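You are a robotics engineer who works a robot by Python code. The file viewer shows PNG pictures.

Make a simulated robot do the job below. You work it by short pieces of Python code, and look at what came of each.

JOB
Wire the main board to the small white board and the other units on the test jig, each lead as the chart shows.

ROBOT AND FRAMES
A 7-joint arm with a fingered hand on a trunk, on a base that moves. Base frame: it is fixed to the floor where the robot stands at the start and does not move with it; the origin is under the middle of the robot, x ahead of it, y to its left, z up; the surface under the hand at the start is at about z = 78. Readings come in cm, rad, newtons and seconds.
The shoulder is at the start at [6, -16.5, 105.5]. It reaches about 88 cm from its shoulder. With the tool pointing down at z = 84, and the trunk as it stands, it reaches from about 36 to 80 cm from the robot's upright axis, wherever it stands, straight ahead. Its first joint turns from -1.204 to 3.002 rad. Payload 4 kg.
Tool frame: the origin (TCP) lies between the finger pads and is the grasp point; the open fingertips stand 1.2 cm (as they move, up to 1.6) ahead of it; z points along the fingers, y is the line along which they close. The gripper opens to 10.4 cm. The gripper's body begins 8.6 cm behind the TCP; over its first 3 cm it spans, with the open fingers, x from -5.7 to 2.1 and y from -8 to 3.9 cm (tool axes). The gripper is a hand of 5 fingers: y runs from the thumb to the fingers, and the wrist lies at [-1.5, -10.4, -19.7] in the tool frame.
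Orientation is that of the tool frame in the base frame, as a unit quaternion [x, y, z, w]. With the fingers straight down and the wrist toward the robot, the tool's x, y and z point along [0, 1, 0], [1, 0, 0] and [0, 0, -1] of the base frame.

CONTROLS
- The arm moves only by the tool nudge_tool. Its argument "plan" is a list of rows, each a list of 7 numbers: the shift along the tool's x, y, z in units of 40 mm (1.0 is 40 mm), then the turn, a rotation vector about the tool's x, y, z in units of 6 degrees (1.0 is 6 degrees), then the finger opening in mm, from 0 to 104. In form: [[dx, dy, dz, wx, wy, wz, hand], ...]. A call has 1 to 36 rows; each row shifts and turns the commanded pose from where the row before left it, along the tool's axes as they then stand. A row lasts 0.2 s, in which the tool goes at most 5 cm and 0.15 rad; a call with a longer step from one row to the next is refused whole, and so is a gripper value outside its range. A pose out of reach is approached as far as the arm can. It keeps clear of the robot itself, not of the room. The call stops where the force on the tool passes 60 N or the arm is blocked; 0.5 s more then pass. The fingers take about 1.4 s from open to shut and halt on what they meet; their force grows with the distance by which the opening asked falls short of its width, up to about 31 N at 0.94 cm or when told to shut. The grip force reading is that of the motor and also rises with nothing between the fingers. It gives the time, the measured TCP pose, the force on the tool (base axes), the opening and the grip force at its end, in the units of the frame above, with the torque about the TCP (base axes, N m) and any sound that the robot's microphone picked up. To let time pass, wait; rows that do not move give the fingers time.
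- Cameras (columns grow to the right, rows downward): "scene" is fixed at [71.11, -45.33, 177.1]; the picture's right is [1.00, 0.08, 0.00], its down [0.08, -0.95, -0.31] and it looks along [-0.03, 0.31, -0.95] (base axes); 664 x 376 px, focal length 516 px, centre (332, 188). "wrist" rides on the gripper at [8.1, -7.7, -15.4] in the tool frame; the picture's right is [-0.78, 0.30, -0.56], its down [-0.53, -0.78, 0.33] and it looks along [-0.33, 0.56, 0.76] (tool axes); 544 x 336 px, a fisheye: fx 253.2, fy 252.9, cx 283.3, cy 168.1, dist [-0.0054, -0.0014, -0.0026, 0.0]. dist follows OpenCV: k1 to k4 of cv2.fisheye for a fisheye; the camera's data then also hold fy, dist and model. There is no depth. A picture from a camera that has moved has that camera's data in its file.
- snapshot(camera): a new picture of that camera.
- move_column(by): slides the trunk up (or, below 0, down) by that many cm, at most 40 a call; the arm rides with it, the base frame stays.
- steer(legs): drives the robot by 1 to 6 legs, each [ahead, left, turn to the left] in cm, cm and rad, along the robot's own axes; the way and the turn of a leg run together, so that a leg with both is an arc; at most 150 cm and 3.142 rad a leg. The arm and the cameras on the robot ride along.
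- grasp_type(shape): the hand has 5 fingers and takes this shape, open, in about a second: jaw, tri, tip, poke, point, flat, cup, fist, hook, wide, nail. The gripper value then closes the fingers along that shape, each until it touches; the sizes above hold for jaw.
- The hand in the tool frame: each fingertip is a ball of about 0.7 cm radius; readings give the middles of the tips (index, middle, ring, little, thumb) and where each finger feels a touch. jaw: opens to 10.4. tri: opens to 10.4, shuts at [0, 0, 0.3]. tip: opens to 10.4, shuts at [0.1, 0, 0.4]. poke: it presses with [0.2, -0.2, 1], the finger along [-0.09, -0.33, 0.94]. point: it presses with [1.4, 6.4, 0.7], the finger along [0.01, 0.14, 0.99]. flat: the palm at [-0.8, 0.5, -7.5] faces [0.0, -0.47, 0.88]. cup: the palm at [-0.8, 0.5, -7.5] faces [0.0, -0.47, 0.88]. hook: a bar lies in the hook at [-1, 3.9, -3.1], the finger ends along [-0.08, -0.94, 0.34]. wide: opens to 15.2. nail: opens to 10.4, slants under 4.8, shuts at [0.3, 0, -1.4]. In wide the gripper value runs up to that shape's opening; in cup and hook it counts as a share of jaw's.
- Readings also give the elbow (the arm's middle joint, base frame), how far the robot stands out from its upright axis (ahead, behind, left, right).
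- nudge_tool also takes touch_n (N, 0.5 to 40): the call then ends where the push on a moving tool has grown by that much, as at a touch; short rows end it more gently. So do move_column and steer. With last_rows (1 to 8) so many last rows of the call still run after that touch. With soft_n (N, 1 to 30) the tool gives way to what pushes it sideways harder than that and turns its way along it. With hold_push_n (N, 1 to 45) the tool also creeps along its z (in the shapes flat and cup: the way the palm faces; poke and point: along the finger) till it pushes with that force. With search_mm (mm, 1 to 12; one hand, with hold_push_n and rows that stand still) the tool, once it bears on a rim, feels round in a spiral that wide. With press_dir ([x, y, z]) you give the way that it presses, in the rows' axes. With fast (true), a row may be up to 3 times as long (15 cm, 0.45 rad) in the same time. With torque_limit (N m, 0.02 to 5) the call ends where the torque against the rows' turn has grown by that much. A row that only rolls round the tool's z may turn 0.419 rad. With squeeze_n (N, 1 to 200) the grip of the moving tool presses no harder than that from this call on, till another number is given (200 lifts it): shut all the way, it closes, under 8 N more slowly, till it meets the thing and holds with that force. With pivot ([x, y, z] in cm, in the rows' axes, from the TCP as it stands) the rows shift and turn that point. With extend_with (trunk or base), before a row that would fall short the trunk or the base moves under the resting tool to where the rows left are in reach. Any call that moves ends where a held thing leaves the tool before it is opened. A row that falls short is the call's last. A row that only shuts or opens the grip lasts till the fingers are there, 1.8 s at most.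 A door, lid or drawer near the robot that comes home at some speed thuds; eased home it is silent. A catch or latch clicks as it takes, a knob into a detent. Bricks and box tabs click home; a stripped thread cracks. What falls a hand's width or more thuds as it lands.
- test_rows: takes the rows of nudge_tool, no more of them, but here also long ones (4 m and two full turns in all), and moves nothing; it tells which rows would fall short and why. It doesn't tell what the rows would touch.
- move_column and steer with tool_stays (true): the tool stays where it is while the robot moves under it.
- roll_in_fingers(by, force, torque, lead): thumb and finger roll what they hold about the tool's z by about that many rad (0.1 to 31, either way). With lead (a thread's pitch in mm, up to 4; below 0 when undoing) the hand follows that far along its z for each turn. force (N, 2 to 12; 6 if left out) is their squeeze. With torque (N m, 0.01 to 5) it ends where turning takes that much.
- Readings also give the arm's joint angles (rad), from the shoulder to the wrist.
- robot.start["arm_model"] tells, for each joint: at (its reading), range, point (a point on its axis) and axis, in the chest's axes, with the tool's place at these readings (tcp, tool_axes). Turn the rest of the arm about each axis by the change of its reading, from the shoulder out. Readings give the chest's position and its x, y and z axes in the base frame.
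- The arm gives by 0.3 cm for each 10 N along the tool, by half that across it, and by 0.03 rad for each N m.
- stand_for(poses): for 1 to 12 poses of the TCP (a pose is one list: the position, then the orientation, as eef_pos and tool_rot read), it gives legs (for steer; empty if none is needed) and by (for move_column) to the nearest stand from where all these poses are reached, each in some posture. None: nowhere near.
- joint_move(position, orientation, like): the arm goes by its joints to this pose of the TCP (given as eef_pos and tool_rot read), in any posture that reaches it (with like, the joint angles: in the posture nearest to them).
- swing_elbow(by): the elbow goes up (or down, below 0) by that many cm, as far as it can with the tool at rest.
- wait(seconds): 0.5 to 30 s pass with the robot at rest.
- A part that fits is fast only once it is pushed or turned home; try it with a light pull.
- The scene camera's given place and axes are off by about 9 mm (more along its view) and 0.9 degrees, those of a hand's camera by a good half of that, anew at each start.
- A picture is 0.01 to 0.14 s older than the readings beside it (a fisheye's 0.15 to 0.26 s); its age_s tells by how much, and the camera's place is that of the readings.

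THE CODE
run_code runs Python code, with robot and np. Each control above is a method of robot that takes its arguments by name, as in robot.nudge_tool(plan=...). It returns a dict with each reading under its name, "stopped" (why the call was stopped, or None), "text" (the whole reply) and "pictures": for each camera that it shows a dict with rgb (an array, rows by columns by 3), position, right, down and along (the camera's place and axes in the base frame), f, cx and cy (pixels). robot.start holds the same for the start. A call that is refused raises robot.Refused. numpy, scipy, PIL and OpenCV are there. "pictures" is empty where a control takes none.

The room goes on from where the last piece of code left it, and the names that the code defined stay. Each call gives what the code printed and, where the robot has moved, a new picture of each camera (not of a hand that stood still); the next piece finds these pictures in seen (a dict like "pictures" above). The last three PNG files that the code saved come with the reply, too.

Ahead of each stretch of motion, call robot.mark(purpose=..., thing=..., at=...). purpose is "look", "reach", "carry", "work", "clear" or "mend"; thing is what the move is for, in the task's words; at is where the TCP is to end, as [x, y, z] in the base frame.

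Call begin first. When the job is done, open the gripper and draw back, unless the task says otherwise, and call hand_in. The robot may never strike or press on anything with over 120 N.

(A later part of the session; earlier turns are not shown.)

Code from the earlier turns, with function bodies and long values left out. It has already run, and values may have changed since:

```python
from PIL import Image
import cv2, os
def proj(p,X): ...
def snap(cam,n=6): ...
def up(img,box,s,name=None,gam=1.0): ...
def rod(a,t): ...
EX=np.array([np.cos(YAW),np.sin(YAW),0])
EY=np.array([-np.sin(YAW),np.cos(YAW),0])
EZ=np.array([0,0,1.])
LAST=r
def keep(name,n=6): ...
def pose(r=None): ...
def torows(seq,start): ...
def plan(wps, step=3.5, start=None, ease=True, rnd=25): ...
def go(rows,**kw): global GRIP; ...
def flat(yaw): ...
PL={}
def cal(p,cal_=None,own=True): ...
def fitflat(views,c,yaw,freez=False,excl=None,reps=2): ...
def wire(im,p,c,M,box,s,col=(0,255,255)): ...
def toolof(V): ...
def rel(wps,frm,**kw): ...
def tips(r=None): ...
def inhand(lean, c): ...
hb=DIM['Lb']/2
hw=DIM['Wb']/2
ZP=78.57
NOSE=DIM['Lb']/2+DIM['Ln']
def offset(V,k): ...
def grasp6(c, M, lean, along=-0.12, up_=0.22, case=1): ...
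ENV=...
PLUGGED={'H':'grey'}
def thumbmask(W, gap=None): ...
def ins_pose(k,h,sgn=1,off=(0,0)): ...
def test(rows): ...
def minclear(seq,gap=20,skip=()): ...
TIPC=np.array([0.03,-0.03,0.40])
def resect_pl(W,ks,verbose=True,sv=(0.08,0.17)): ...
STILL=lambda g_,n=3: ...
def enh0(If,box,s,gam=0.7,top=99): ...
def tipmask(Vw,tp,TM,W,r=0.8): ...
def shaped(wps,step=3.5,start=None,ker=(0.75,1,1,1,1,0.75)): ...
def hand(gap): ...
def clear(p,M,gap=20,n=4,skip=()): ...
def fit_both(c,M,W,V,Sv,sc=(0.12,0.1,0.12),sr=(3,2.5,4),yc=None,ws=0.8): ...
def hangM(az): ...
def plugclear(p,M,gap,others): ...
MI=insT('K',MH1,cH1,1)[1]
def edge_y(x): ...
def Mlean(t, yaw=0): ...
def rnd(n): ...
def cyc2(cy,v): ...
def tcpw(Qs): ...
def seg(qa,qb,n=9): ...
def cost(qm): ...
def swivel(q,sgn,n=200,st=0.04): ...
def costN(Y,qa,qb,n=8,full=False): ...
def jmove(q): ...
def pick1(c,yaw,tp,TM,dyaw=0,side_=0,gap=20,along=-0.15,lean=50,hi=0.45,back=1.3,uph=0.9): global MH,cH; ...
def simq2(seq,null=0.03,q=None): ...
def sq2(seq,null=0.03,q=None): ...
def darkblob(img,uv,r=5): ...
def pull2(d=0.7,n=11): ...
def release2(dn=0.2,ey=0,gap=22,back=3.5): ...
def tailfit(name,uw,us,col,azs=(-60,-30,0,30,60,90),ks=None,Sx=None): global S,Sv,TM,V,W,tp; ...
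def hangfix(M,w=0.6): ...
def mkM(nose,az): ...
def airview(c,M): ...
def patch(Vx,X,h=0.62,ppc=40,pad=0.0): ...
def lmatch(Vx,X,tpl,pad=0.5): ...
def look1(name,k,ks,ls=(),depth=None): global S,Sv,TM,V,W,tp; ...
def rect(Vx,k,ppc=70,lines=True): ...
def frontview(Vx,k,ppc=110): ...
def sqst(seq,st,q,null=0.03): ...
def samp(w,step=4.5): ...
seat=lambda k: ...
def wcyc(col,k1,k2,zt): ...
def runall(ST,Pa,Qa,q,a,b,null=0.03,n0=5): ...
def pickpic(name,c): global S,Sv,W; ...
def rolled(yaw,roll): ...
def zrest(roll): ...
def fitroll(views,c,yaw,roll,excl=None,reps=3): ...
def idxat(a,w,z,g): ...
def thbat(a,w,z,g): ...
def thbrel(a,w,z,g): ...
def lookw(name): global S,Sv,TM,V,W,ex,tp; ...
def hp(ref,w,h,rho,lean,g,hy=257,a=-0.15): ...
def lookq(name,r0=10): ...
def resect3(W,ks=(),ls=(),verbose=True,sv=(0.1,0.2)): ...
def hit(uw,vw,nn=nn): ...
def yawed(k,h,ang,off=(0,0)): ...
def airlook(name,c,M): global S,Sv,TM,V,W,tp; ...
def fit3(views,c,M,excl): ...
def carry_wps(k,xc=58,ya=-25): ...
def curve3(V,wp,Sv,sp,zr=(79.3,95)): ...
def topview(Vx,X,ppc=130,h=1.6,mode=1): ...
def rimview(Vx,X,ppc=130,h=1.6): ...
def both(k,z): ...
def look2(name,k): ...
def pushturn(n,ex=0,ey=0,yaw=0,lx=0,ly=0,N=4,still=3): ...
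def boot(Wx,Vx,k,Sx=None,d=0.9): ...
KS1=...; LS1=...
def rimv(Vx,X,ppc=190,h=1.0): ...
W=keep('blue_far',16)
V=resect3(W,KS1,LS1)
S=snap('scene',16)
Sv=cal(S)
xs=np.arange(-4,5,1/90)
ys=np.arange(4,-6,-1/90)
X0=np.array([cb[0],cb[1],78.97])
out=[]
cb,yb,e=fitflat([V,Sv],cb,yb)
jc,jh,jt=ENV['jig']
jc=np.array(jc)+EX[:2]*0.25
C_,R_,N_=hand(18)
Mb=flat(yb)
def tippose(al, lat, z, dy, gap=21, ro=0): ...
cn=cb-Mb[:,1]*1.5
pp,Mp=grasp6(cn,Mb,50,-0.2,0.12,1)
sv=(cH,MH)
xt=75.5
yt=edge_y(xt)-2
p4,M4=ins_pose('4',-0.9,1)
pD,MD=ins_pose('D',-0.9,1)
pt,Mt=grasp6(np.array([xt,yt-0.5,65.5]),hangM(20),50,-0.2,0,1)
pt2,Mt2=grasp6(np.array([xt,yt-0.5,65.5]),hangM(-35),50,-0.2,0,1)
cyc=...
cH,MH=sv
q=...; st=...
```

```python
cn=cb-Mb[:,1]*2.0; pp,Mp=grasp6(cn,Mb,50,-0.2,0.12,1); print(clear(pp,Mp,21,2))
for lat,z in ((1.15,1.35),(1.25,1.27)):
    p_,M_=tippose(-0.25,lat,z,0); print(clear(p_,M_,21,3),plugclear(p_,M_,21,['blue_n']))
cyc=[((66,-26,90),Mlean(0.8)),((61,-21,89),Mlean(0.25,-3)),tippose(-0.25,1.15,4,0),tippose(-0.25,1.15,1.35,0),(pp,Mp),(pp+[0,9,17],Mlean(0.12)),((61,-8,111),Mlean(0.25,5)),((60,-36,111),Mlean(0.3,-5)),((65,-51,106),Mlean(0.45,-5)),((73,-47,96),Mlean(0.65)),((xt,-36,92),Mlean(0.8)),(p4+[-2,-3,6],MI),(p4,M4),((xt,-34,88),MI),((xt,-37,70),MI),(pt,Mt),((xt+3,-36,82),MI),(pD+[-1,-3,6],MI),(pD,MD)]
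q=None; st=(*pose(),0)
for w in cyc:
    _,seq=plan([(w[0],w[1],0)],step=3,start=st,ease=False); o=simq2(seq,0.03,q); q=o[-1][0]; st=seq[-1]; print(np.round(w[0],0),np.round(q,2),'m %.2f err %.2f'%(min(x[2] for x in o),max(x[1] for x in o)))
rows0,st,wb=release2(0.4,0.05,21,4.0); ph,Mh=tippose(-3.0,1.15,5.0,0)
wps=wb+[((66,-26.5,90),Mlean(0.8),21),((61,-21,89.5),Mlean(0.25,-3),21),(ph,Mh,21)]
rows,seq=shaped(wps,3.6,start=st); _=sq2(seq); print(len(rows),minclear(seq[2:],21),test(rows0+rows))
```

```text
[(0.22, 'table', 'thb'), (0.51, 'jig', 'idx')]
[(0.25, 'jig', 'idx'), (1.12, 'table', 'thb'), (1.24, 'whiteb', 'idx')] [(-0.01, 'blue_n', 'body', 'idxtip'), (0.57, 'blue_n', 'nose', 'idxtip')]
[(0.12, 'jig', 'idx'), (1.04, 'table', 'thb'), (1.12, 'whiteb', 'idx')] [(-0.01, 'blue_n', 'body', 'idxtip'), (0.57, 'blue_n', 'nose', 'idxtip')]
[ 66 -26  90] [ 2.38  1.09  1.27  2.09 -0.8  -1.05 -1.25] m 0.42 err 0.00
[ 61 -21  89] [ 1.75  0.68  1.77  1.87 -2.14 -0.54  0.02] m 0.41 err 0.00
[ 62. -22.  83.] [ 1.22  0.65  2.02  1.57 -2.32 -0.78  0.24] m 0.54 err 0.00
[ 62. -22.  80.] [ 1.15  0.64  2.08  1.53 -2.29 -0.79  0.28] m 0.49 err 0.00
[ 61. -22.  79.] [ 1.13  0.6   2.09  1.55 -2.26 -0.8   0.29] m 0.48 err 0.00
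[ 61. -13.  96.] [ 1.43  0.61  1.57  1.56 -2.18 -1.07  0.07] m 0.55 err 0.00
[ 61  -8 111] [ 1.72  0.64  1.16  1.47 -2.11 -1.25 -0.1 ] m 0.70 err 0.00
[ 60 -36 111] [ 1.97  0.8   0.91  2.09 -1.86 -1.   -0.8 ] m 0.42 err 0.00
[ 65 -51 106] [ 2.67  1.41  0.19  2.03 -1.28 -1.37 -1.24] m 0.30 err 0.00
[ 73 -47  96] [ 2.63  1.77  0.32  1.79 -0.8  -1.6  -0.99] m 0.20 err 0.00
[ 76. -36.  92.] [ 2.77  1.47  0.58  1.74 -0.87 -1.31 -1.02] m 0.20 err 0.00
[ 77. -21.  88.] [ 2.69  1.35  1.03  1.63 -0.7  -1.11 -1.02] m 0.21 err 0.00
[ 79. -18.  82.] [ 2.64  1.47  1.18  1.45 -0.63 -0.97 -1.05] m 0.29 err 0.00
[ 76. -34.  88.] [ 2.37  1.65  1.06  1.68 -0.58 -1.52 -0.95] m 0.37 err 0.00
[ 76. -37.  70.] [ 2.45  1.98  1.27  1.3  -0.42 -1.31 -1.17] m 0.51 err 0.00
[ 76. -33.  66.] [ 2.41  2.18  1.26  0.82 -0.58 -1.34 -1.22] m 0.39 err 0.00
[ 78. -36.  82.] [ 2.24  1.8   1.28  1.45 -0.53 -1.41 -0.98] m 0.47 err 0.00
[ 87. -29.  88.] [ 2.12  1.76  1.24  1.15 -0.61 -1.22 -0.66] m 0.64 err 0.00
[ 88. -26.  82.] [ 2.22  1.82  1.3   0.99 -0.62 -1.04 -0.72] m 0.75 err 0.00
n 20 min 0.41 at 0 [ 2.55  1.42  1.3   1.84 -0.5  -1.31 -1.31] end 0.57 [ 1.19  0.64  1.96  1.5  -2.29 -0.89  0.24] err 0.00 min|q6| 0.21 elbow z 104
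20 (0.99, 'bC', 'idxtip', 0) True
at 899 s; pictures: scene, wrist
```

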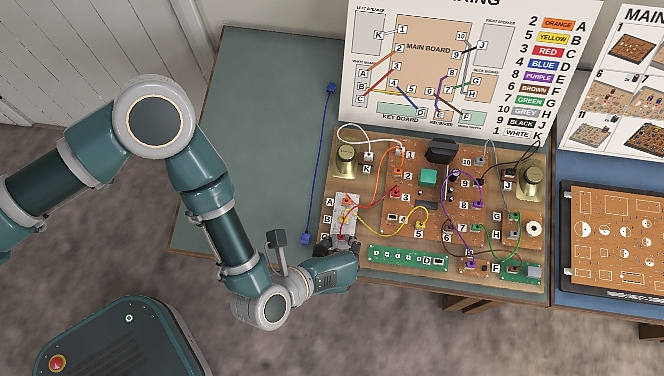

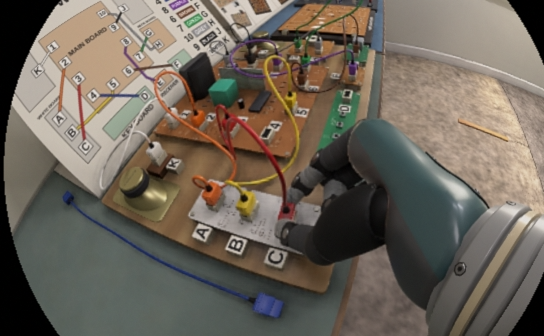

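```python
best=None
for y1 in (0,-8,-15):
    for y2 in (-3,-10,-18):
        wps=wb+[((65,-27,90),Mlean(0.75,y1),21),((60.5,-22,89),Mlean(0.25,y2),21),(ph,Mh,21)]
        rows,seq=shaped(wps,3.6,start=st); o=simq2(seq); m6=min(abs(x[0][5]) for x in o); print(y1,y2,round(m6,2),round(min(x[2] for x in o),2),len(rows),minclear(seq[3:],21))
wps=wb+[((65,-27,90),Mlean(0.75,-8),21),((60.5,-22,89),Mlean(0.25,-10),21),(ph,Mh,21)]
rows,seq=shaped(wps,3.6,start=st); o=sq2(seq)
if min(abs(x[0][5]) for x in o)>0.3 and test(rows0+rows):
    robot.mark(purpose="clear",thing="red lead's plug in socket C",at=[float(v) for v in wb[0][0]])
    r=go(rows0); r=go(rows[:4])
    robot.mark(purpose="reach",thing="blue lead's near plug",at=[float(v) for v in ph]); r=go(rows[4:])
    W=keep('blue_hover',10); V=resect_pl(W,['blue_n']); tp,TM=toolof(V); print(tp-pose()[0]); S=snap('scene',8); Sv=cal(S)
    u,v=proj(V,cb).astype(int); wb_=(u-35,v-35,u+35,v+35); im=enh0(W['rgb'],wb_,9,0.7); wire(im,V,cb,Mb,wb_,9)
    b=cv2.resize(up(S['rgb'],(320,160,480,280),5,None,0.8),(840,630)); Image.fromarray(np.hstack([im,b])).save('a.png')
```

```text
0 -3 0.16 0.4 20 (1.82, 'bC', 'idxtip', 0)
0 -10 0.21 0.4 21 (1.75, 'bC', 'idxtip', 0)
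0 -18 0.29 0.4 22 (1.75, 'bC', 'idxtip', 0)
-8 -3 0.21 0.39 21 (1.72, 'bC', 'idxtip', 0)
-8 -10 0.18 0.39 21 (1.75, 'bC', 'idxtip', 0)
-8 -18 0.27 0.39 22 (1.73, 'bC', 'idxtip', 0)
-15 -3 0.12 0.15 21 (1.75, 'bC', 'idxtip', 0)
-15 -10 0.24 0.03 21 (1.75, 'bC', 'idxtip', 0)
-15 -18 0.19 0.0 22 (1.72, 'bC', 'idxtip', 0)
n 21 min 0.39 at 7 [ 2.32  1.02  1.38  2.12 -0.79 -0.83 -1.2 ] end 0.55 [ 1.21  0.64  1.97  1.5  -2.31 -0.88  0.25] err 0.00 min|q6| 0.18 elbow z 104
at 899 s; pictures: none, as the robot has not moved
```

```python
res=[]
for a in ((65,-27,90),(64,-26,93),(63,-24,94),(62,-27,92)):
  for t1 in (0.75,0.55):
    for b in ((60.5,-22,89),(58,-21,90),(59,-20,92)):
      for t2,y2 in ((0.25,0),(0.12,0),(0.2,-15)):
        wps=wb+[(a,Mlean(t1),21),(b,Mlean(t2,y2),21),(ph,Mh,21)]
        rows,seq=shaped(wps,3.6,start=st); o=simq2(seq); res.append((round(min(abs(x[0][5]) for x in o),2),round(min(x[2] for x in o),2),len(rows),a,t1,b,t2,y2,round(o[-1][0][5],2)))
for x in sorted(res,reverse=True)[:10]: print(x)
```

```text
(np.float64(0.43), np.float64(0.37), 21, (64, -26, 93), 0.75, (59, -20, 92), 0.2, -15, np.float64(-0.88))
(np.float64(0.43), np.float64(0.35), 21, (63, -24, 94), 0.75, (59, -20, 92), 0.2, -15, np.float64(-0.89))
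(np.float64(0.41), np.float64(0.41), 22, (64, -26, 93), 0.55, (59, -20, 92), 0.2, -15, np.float64(-0.89))
(np.float64(0.41), np.float64(0.41), 22, (63, -24, 94), 0.55, (59, -20, 92), 0.2, -15, np.float64(-0.89))
(np.float64(0.4), np.float64(0.37), 21, (64, -26, 93), 0.75, (60.5, -22, 89), 0.2, -15, np.float64(-0.88))
(np.float64(0.4), np.float64(0.36), 21, (63, -24, 94), 0.75, (60.5, -22, 89), 0.2, -15, np.float64(-0.88))
(np.float64(0.39), np.float64(0.41), 22, (64, -26, 93), 0.55, (60.5, -22, 89), 0.2, -15, np.float64(-0.89))
(np.float64(0.39), np.float64(0.41), 22, (63, -24, 94), 0.55, (60.5, -22, 89), 0.2, -15, np.float64(-0.89))
(np.float64(0.39), np.float64(0.4), 22, (63, -24, 94), 0.55, (58, -21, 90), 0.2, -15, np.float64(-0.89))
(np.float64(0.39), np.float64(0.4), 21, (63, -24, 94), 0.55, (59, -20, 92), 0.12, 0, np.float64(-0.91))
at 899 s; pictures: none, as the robot has not moved
```

```python
wps=wb+[((64,-26,93),Mlean(0.7),21),((59,-20,92),Mlean(0.2,-15),21),(ph,Mh,21)]
rows,seq=shaped(wps,3.6,start=st); o=sq2(seq); print(minclear(seq[3:],21))
if min(abs(x[0][5]) for x in o)>0.3 and test(rows0+rows):
    robot.mark(purpose="clear",thing="red lead's plug in socket C",at=[float(v) for v in wb[0][0]])
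    r=go(rows0); r=go(rows[:4])
    robot.mark(purpose="reach",thing="blue lead's near plug",at=[float(v) for v in ph]); r=go(rows[4:])
    W=keep('blue_hover',10); V=resect_pl(W,['blue_n']); tp,TM=toolof(V); print(tp-pose()[0]); S=snap('scene',8); Sv=cal(S)
    u,v=proj(V,cb).astype(int); wb_=(u-35,v-35,u+35,v+35); im=enh0(W['rgb'],wb_,9,0.7); wire(im,V,cb,Mb,wb_,9)
    b=cv2.resize(up(S['rgb'],(320,160,480,280),5,None,0.8),(840,630)); Image.fromarray(np.hstack([im,b])).save('a.png')
```

```text
n 21 min 0.38 at 7 [ 2.27  0.96  1.34  2.13 -0.92 -0.88 -1.17] end 0.56 [ 1.2   0.64  1.96  1.5  -2.3  -0.88  0.25] err 0.00 min|q6| 0.43 elbow z 104
(1.97, 'bC', 'idxtip', 0)
t 900.3 p [69.68, -22.82, 82.32] F [0.1, -0.2, 0.1] grip 0.1 q [2.57, 1.43, 1.29, 1.83, -0.5, -1.31, -1.32]  
t 901.6 p [68.49, -24.8, 85.78] F [0.1, -0.1, 0.7] grip 0.1 q [2.52, 1.33, 1.25, 1.95, -0.59, -1.28, -1.3]  
t 906.2 p [62.15, -18.97, 83.64] F [0.5, 0.0, -0.1] grip 0.0 q [1.28, 0.67, 1.99, 1.5, -2.4, -0.83, 0.3]  
resect  blue_n(-0.8,-0.5|12) 
  x [ 0.04  0.03  0.   -0.05  0.07 -0.02] res [0.1]
[-0.02 -0.03  0.06]
at 906 s; pictures: scene, wrist, a.png
```

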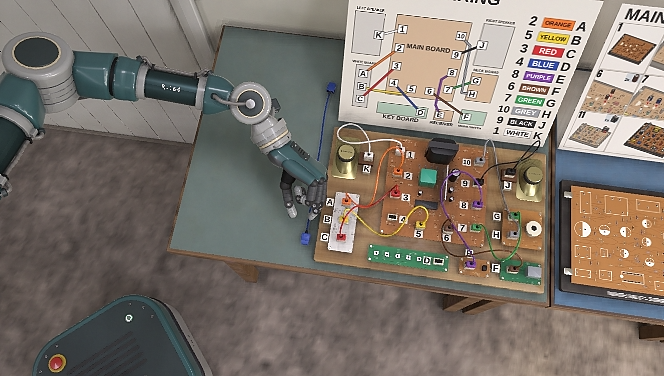

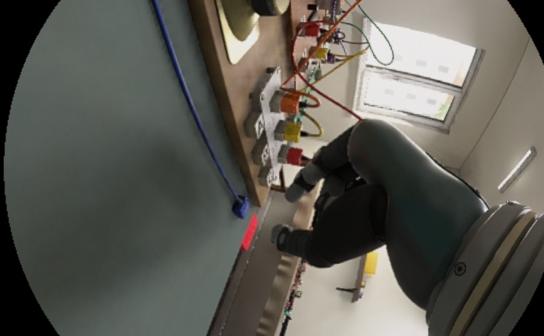

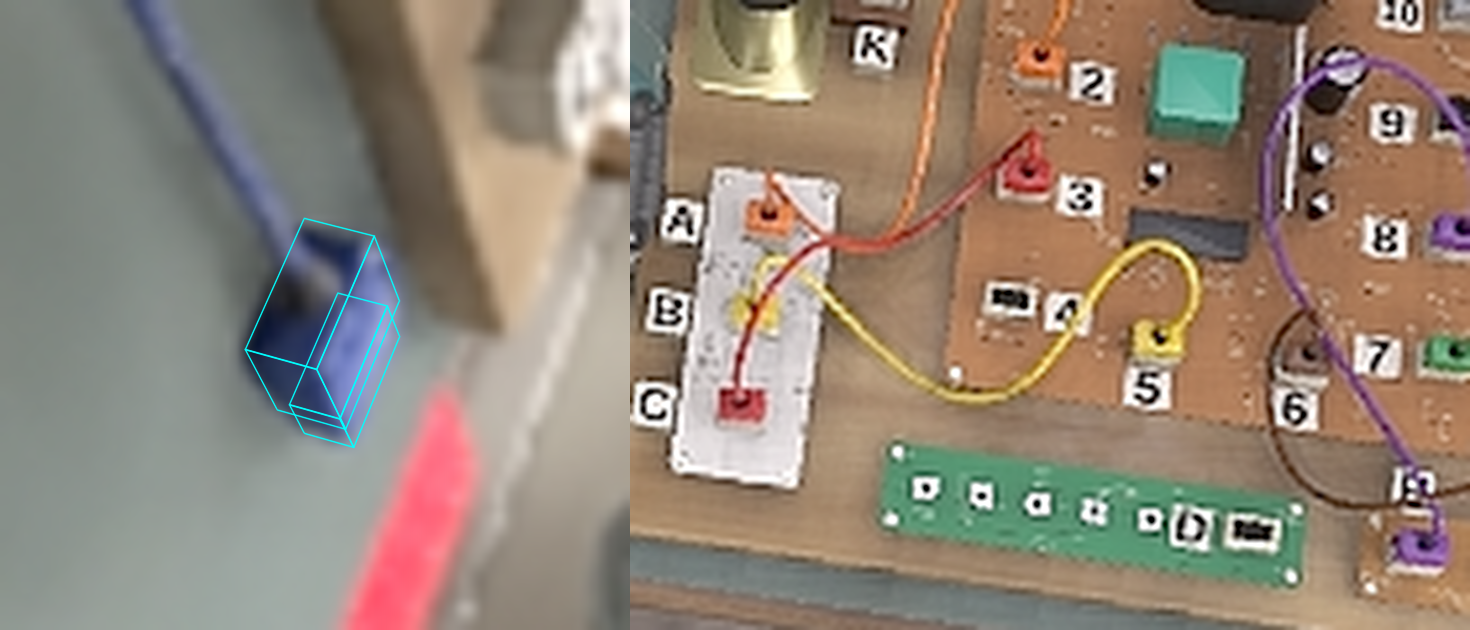

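```python
off=pose()[0]-tp
pa,Ma=tippose(-0.9,1.15,2.4,0); pb,_=tippose(-0.3,1.15,1.65,0); pc,_=tippose(-0.3,1.15,1.1,0)
r=go(rel([(pa,Ma,21)],(tp,TM),step=2.0))
rows=rel([(pb,Ma,21)],(pose()[0]-off,pose()[1]),step=0.5,ease=False,rnd=2)+plan([(pc,Ma,21)],start=(pb,Ma,21),step=0.12,ease=False)[0]
r=go(rows,touch_n=1.8); tips(); p1,M1=pose(); it=p1-off+M1@np.array(LAST['fingertips'][0]); print('index',Mb.T@(it-cb),it[2]-78.15)
LASTM=Mb; cH=M1.T@(cb-(p1-off)); MH=M1.T@Mb; pickpic('blue_touch',cb)
```

```text
t 907.6 p [62.26, -21.19, 80.94] F [0.4, -0.5, 0.1] grip 0.1 q [1.21, 0.68, 2.07, 1.52, -2.37, -0.77, 0.3]  
t 909.2 p [62.37, -21.49, 79.64] F [0.6, 0.7, 0.6] grip 0.1 q [1.18, 0.68, 2.1, 1.51, -2.36, -0.76, 0.32]  
tips [0.02, 1.72, 0.42] [-0.02, -1.88, 0.39] touch [[0.44, 1.35, 0.71], None, None, None, None]
index [-0.41  1.23  0.85] 1.2718586183513025
at 909 s; pictures: scene, wrist, a.png
```

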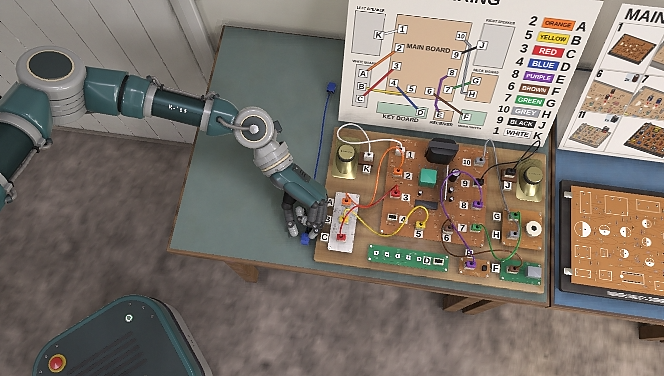

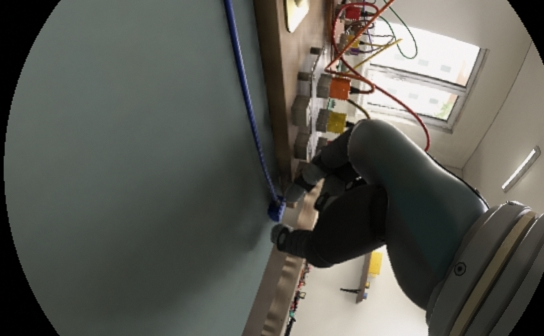

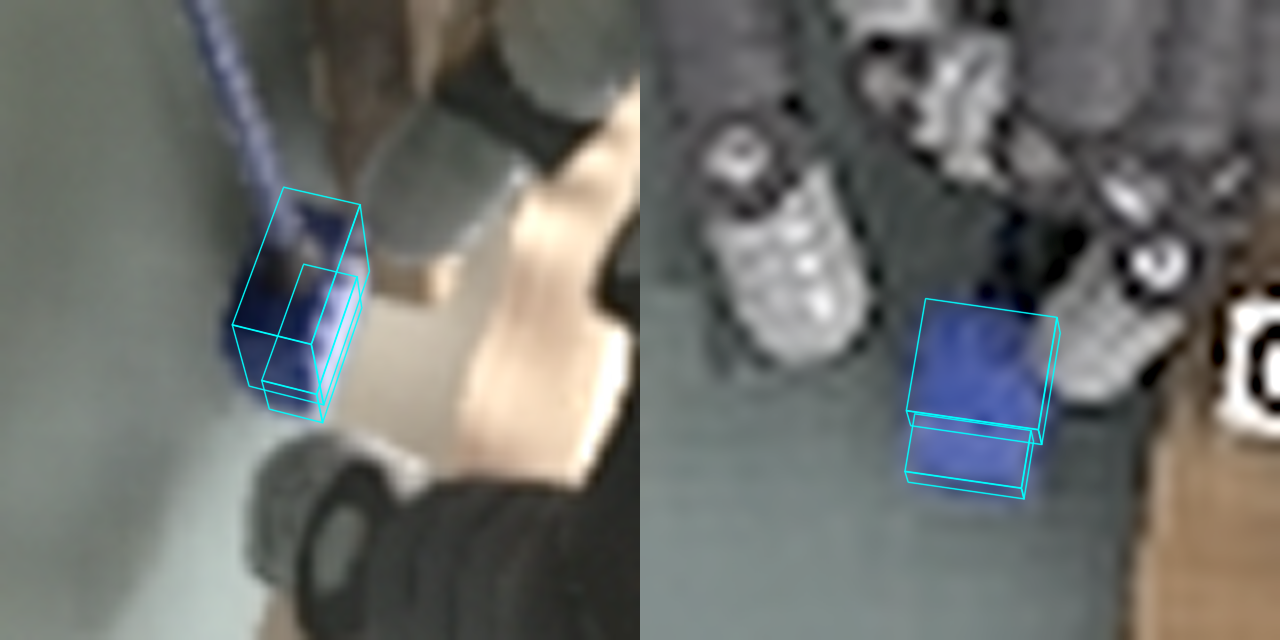

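```python
p0,M0=pose(); L=-Mb[:,1]; F_=Mb[:,0]
robot.mark(purpose="work",thing="blue near plug slid clear of the jig's edge",at=[float(v) for v in p0+L*2])
seq=[(p0+L*a+F_*b-EZ*d,M0,21) for a,b,d in ((0.15,0.03,0.04),(0.45,0.08,0.13),(0.85,0.1,0.25),(1.3,0.1,0.33),(1.7,0.1,0.35),(2.0,0.1,0.35),(2.1,0.1,0.35))]
r=go(torows(seq,(p0,M0)),touch_n=4); tips()
W=keep('blue_swept',10); S=snap('scene',10); Sv=cal(S); V=cal(W,own=False); tp,TM=toolof(V)
it=tp+TM@W['tips'][0]; c0=np.array([*(it+L*1.45+F_*0.25)[:2],ZP]); ex=[thumbmask(W)|tipmask(V,tp,TM,W),tipmask(Sv,tp,TM,W)]
c,yaw,e=fitflat([V,Sv],c0,yb,excl=ex); print(c0,c,np.degrees(yaw),e); LASTM=flat(yaw); cH=TM.T@(c-tp); MH=TM.T@LASTM; pickpic('blue_swept2',c); print([np.round(LASTM.T@(tp+TM@W['tips'][i]-c),2) for i in (0,4)])
```

```text
t 910.9 p [60.47, -21.57, 79.24] F [0.0, 0.2, 0.9] grip 0.1 q [1.2, 0.62, 2.1, 1.57, -2.35, -0.74, 0.32]  
tips [0.02, 1.72, 0.42] [-0.02, -1.88, 0.39] touch None
[ 60.71 -22.13  78.57] [ 60.69 -22.29  78.57] -115.44768203060748 10.996995849250904
[array([-0.92,  1.2 ,  0.39]), array([ 0.46, -2.13,  0.43])]
at 911 s; pictures: scene, wrist, a.png
```

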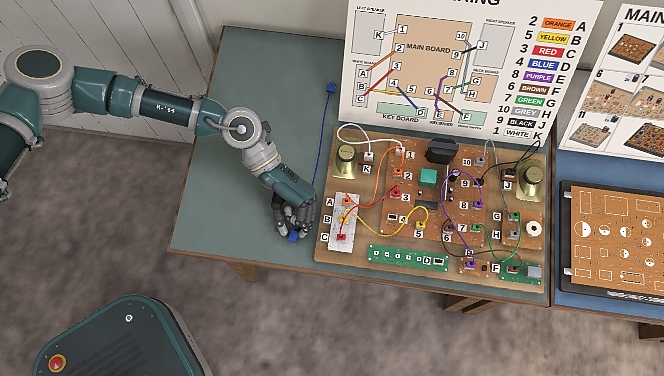

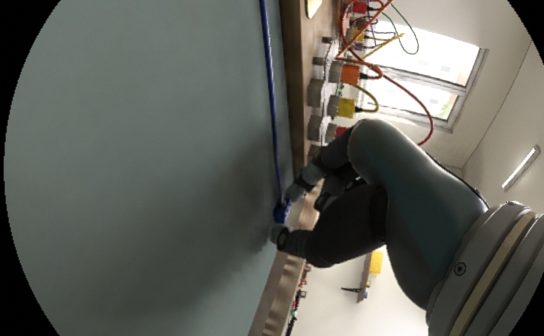

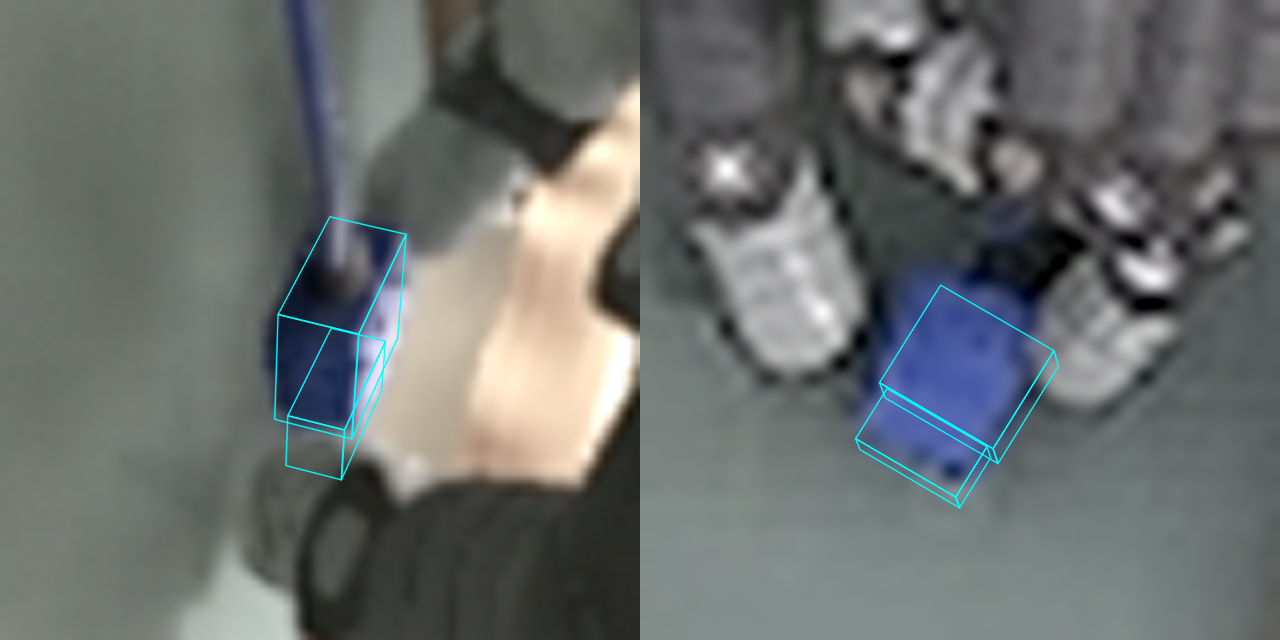

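```python
S=snap('scene',20); Sv=cal(S); W=keep('blue_swept3',16); V=resect3(W,[],[],verbose=False); tp,TM=toolof(V); ex=[thumbmask(W)|tipmask(V,tp,TM,W),tipmask(Sv,tp,TM,W)]; out=[]
for y0 in (-105,-115,-125):
    c_,y_,e=fitflat([Sv],c+[-0.1,0.1,0],np.radians(y0),excl=ex[1:]); print('scene',c_,np.degrees(y_),e)
    c_,y_,e=fitflat([V,Sv],c+[-0.1,0.1,0],np.radians(y0),excl=ex,reps=3); print('both',c_,np.degrees(y_),e)
xs=np.arange(-3,3,1/110); ys=np.arange(3,-3,-1/110); X0=np.array([60.6,-22.2,78.97])
uv=proj(Sv,X0+xs[None,:,None]*np.array([1.,0,0])+ys[:,None,None]*np.array([0,1.,0])).astype(np.float32); o=cv2.remap(S['rgb'].astype(np.float32),uv[...,0],uv[...,1],cv2.INTER_CUBIC)
g=np.clip((o[...,2]-o[...,1])/70,0,1); g=np.repeat((255*g)[...,None],3,2).astype(np.uint8); o=np.clip(o*1.3,0,255).astype(np.uint8)
w=(g[...,0]>110); yy,xx=np.nonzero(w[220:,:]); print('centroid',X0[0]+xs[int(xx.mean())],X0[1]+ys[int(yy.mean())+220],'area',w[220:].sum()/110**2)
for im in (o,g):
    Mp=flat(y_); Q=[c_+Mp[:,0]*a+Mp[:,1]*b for a,b in((-hb,-hw),(hb,-hw),(hb,-0.705),(NOSE,-0.705),(NOSE,0.705),(hb,0.705),(hb,hw),(-hb,hw))]
    im=np.ascontiguousarray(im); cv2.polylines(im,[np.array([(int((q[0]-X0[0]+3)*110),int((3-q[1]+X0[1])*110)) for q in Q])],True,(0,255,0),1); out.append(im)
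Image.fromarray(np.hstack(out)).save('a.png')
for dy in (0,8,14,22):
    pp,Mp=grasp6(c_,flat(y_+np.radians(dy)),50,-0.2,0.12,1); print(dy,clear(pp,Mp,21,3),np.round(simq2([(pp,Mp,0)]*3)[-1][0],2))
```

```text
no landmarks 
scene [ 60.64 -22.08  78.57] -109.03495355898518 11.429061560540555
both [ 60.68 -22.28  78.57] -113.66988636780644 10.912325655775678
scene [ 60.66 -22.08  78.57] -110.17748866162097 11.360551345498905
both [ 60.69 -22.28  78.57] -115.27680312452918 10.944883577281566
scene [ 60.66 -22.1   78.57] -111.57329961658911 11.311796842068519
both [ 60.7  -22.25  78.57] -116.11003489722219 10.97028147183203
centroid 60.49090909090915 -22.38181818181824 area 3.779917355371901
0 [(0.17, 'jig', 'idx'), (0.22, 'table', 'thb'), (1.22, 'whiteb', 'idx')] [ 1.01  0.79  2.11  1.23 -2.31 -1.24  0.55]
8 [(0.22, 'table', 'thb'), (0.27, 'jig', 'idx'), (1.6, 'whiteb', 'idx')] [ 1.05  0.72  2.09  1.34 -2.3  -1.09  0.46]
14 [(0.22, 'table', 'thb'), (0.36, 'jig', 'idx'), (1.9, 'whiteb', 'idx')] [ 1.08  0.67  2.08  1.42 -2.29 -0.98  0.39]
22 [(0.22, 'table', 'thb'), (0.55, 'jig', 'idx'), (2.31, 'whiteb', 'idx')] [ 1.13  0.61  2.09  1.53 -2.27 -0.81  0.3 ]
at 911 s; pictures: a.png
```

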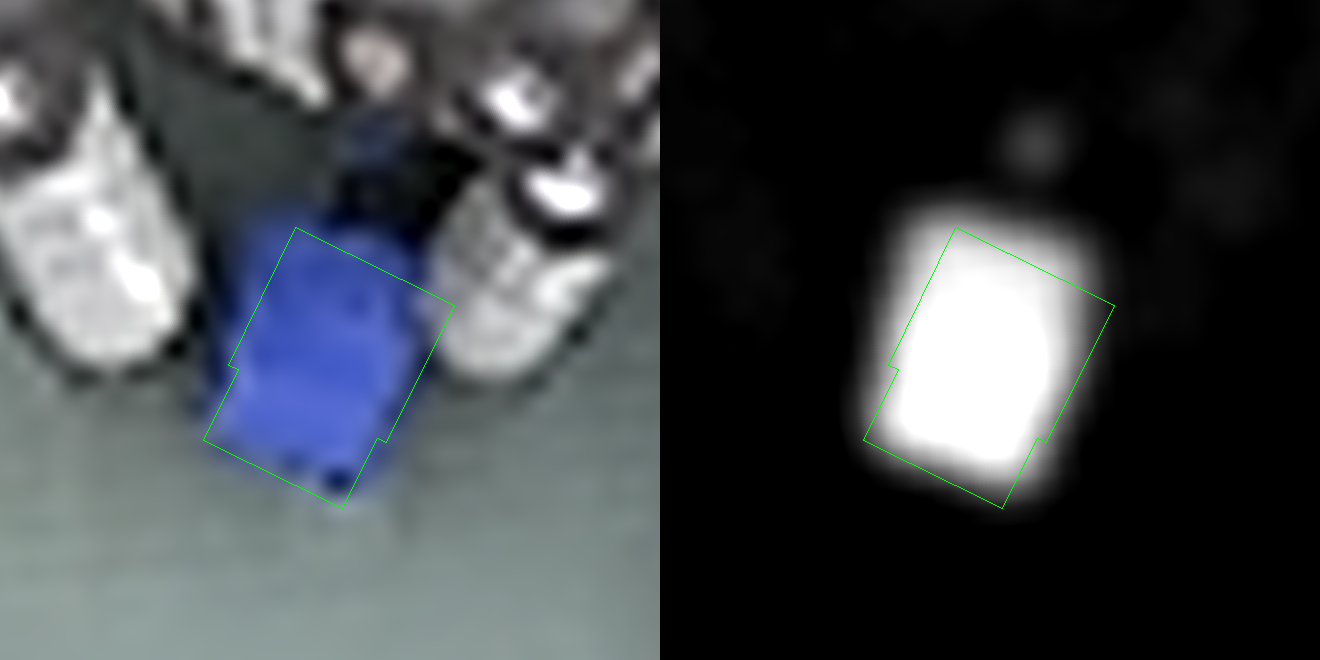

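```python
c=np.array([60.58,-22.02,ZP]); yaw=np.radians(-104.5); Mp=flat(yaw); LASTM=Mp
pb,Mg=grasp6(c,flat(yaw+np.radians(2.5)),50,-0.2,0.38,1); pc=pb-EZ*0.55; print(clear(pb-EZ*0.25,Mg,21,2))
robot.mark(purpose="reach",thing="blue lead's near plug",at=[float(v) for v in pb-EZ*0.25])
rows=rel([(pb,Mg,21)],(tp,TM),step=0.6,ease=False)+plan([(pc,Mg,21)],start=(pb,Mg,21),step=0.14,ease=False)[0]
r=go(rows,touch_n=2.2); p,Mm=pose(); cH=Mm.T@(c-p); MH=Mm.T@Mp; print(Mp.T@(p+Mm@TIPC-c)); tips(); pickpic('blue_pick',c)
```

```text
[(0.23, 'table', 'thb'), (0.44, 'jig', 'idx')]
t 914.1 p [60.51, -21.51, 79.17] F [-0.2, 0.1, 0.1] grip 0.0 q [1.14, 0.69, 2.11, 1.43, -2.37, -0.94, 0.44]  STOP stopped in row 13: the force on the tool changed by as much 
[-0.19 -0.21  0.32]
tips [0.02, 1.82, 0.4] [-0.04, -1.87, 0.26] touch [None, None, None, None, [0.32, -2.21, 1.22]]
at 914 s; pictures: scene, wrist, a.png
```

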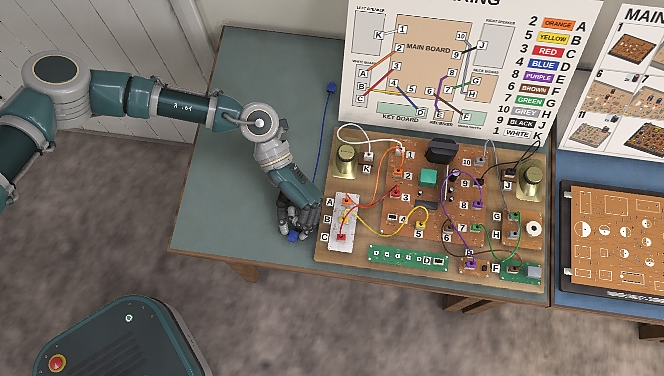

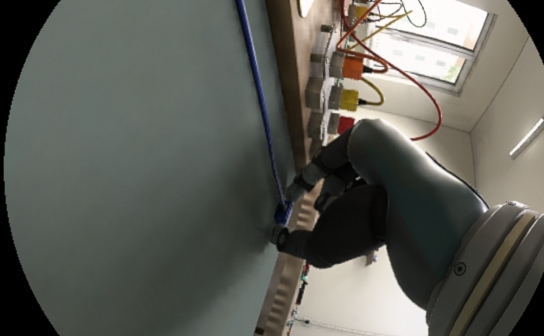

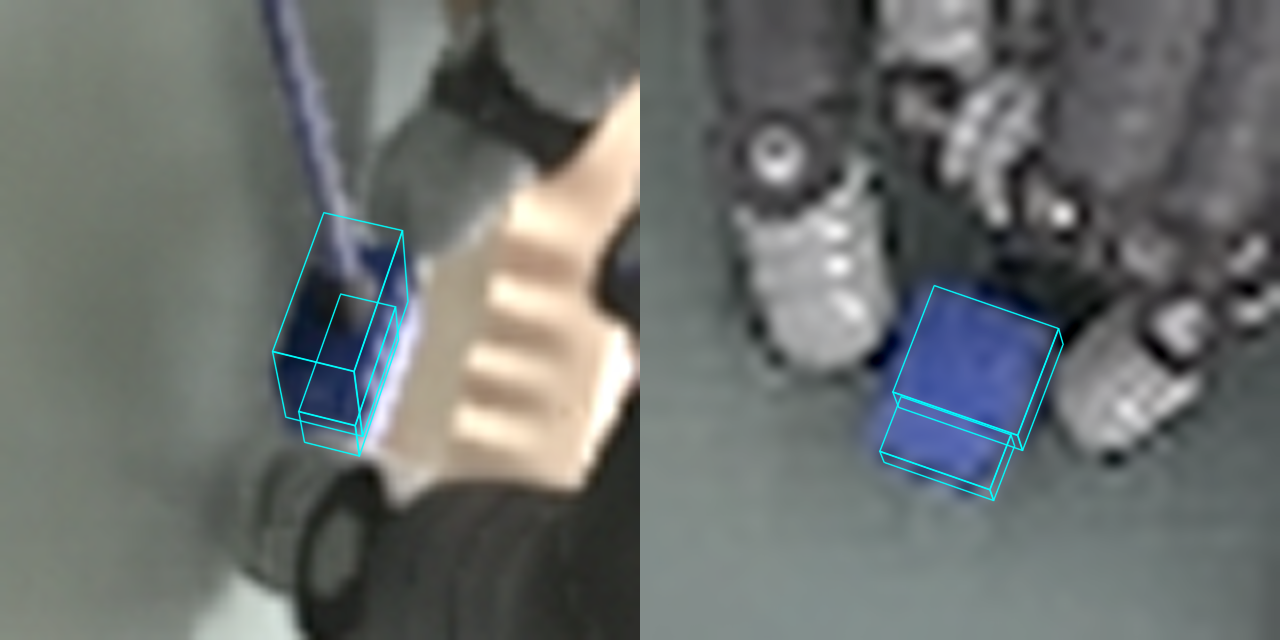

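```python
r=go([[0]*7]+STILL(0,1),squeeze_n=12.5); GRIP=0; tips()
tm=(np.array(LAST['fingertips'][0])+np.array(LAST['fingertips'][4]))/2; cH=np.array([-0.03,tm[1]+0.015,0.67]); MH=inhand(50,[0,0,0])[1]
p,Mm=pose(); LASTM=Mm@MH; pickpic('blue_closed',p+Mm@cH)
p0,M0=pose(); ph,Mh=ins_pose('4',0.9,1); xt=74.5; yt=edge_y(xt)-2
w1=[(p0+[0.1,0.6,2.5],M0,0),(p0+[0,9,17],Mlean(0.12,-5),0),((61,-6.5,111.5),Mlean(0.25,3),0)]
w2=[((59.5,-34,111.5),Mlean(0.3,-5),0),((64,-50,108),Mlean(0.42,-5),0),((71.5,-49,97.5),Mlean(0.65,-2),0)]
rowsA,seqA=shaped(w1+w2,3.2); o=sq2(seqA); print(len(rowsA),test(rowsA),minclear(seqA[3:],16))
w3=[((xt,-38,93),Mlean(0.8,2),0),((75,-31,92),Mlean(0.88,4),0),((76.3,-23,90),Mlean(0.97,6),0),(ph+[-0.6,-0.3,2.5],rod(EZ,np.radians(4))@Mh,0),(ph,Mh,0)]
rowsB,seqB=shaped(w3,2.6,start=seqA[-1]); _=sq2(seqB,q=o[-1][0]); print(minclear(seqB,16,skip=('S4',)))
```

```text
t 915.2 p [60.57, -21.7, 79.09] F [0.1, -0.2, 1.9] grip 11.3 q [1.14, 0.68, 2.11, 1.44, -2.37, -0.94, 0.44]  
tips [0.08, 1.23, 0.43] [0.02, -1.32, 0.28] touch [[0.12, 0.91, 0.46], None, None, None, [0.04, -0.82, 0.31]]
n 35 min 0.26 at 29 [ 2.71  1.48  0.2   1.97 -1.17 -1.43 -1.17] end 0.34 [ 2.51  1.81  0.39  1.82 -0.79 -1.66 -0.98] err 0.00 min|q6| 0.96 elbow z 102
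35 True (4.46, 'jig', 'idx', 0)
n 20 min 0.36 at 0 [ 2.51  1.79  0.41  1.82 -0.8  -1.65 -0.98] end 0.43 [ 2.53  1.45  1.25  1.46 -0.65 -0.99 -1.  ] err 0.00 min|q6| 0.99 elbow z 108
(2.46, 'P5', 'idx', 19)
at 915 s; pictures: scene, wrist, a.png
```

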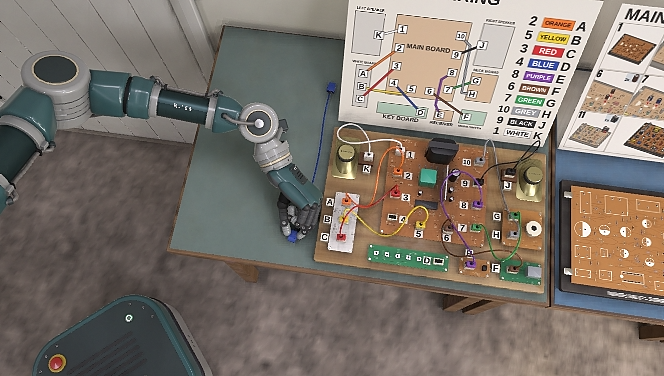

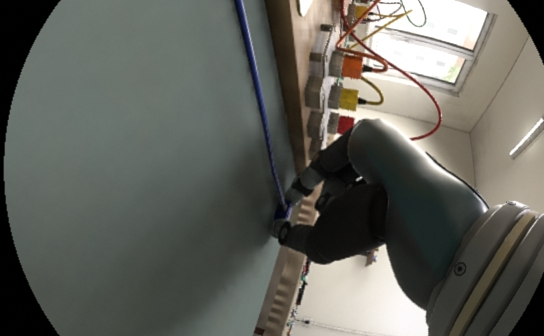

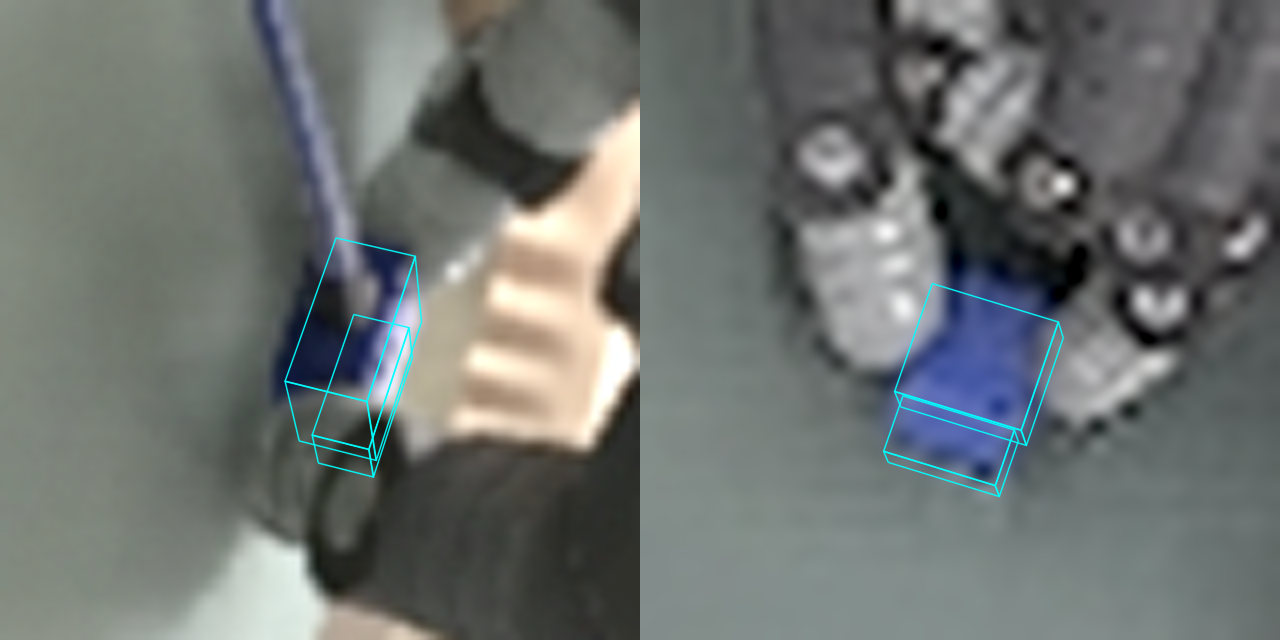

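```python
robot.mark(purpose="carry",thing="blue lead's near plug to socket 4",at=[float(v) for v in ph])
r=go(rowsA); tips()
```

```text
t 923.8 p [71.57, -48.76, 97.22] F [-0.3, -0.1, 0.5] grip 5.8 q [2.58, 1.84, 0.31, 1.82, -0.76, -1.68, -0.96]  
tips [0.08, 1.23, 0.43] [0.02, -1.39, 0.34] touch [[0.16, 0.84, 0.37], None, None, None, [-0.04, -0.85, 0.34]]
at 924 s; pictures: scene, wrist
```

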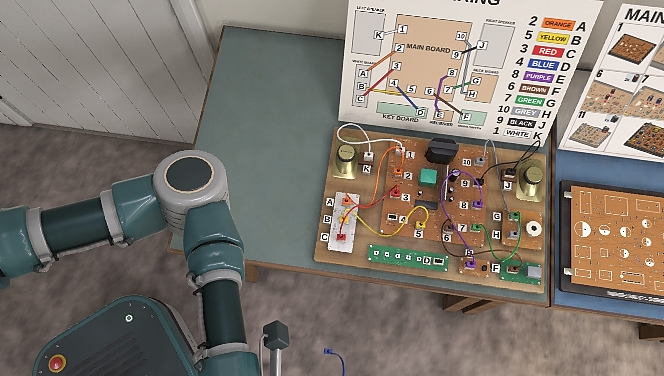

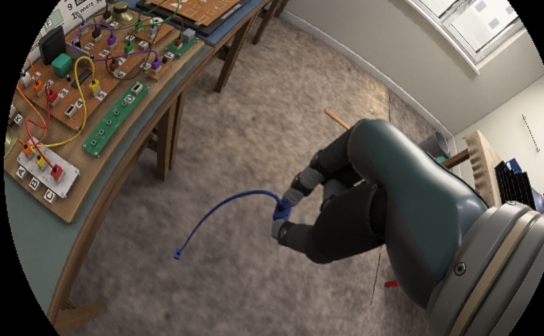

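```python
w3=[((xt,-38,93),Mlean(0.8,2),0),((74.6,-31,92),Mlean(0.88,5),0),((76,-23,90),Mlean(0.97,8),0),(ph+[-0.7,-0.2,2.5],rod(EZ,np.radians(6))@Mh,0),(ph,Mh,0)]
rowsB,seqB=shaped(w3,2.6); _=sq2(seqB); print(len(rowsB),minclear(seqB,16,skip=('S4',)))
if test(rowsB):
    r=go(rowsB); tips()
    KS1=[]; LS1=['1','2','3','K','7','8','9','G','H','A','B','5']
    W=keep('b4_hover',12); S=snap('scene',12); Sv=cal(S); V=resect3(W,KS1,LS1); V['rgb']=W['rgb']
    tm=(W['tips'][0]+W['tips'][4])/2; c2,M2=fit_both(cH,MH,W,V,Sv,yc=tm[1]+0.015,sr=(3,3,2)); print(c2,cH)
    old=(cH,MH); cH,MH=c2,M2; tp,TM=offset(V,'4'); z=(tp+TM@(cH+MH[:,0]*NOSE))[2]-81.1; cH,MH=old
    im1=np.array(Image.open('a.png')); im2=both('4',z); Image.fromarray(np.vstack([im1[:,:1664],im2])).save('a.png')
```

```text
n 20 min 0.28 at 6 [ 2.69  1.54  0.56  1.77 -0.84 -1.44 -1.03] end 0.41 [ 2.56  1.45  1.24  1.45 -0.65 -0.98 -1.02] err 0.00 min|q6| 0.98 elbow z 108
20 (2.46, 'P5', 'idx', 19)
t 931.8 p [79.06, -17.96, 84.14] F [-0.1, 0.2, 0.3] grip 5.7 q [2.68, 1.45, 1.12, 1.46, -0.66, -0.99, -1.01]  
tips [0.08, 1.23, 0.43] [0.02, -1.39, 0.34] touch [[0.05, 0.8, 0.44], None, None, None, [-0.02, -0.85, 0.29]]
resect3  L1(0.91) L2(0.98) L3(0.89) LK(0.87) L7(0.34) L8(0.90) L9(0.89) LG(0.75) LH(0.59) LA(0.00) LB(0.00) L5(0.24) res [0.1 0.1 0.  0.  0.1 0.1]
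both dx [ 0.22 -0.02  0.02  1.34 -3.77  1.07  0.03  0.02  0.01] e [np.float64(11.5), np.float64(16.6)]
[ 0.19 -0.05  0.69] [-0.03 -0.03  0.67]
nose tip - socket (ex,ey,z): 0.07 0.09 1.20  nose lean x 1.0 y -3.5 yaw -1.5  tool-reading [ 0.07  0.02 -0.03]
at 932 s; pictures: scene, wrist, a.png
```

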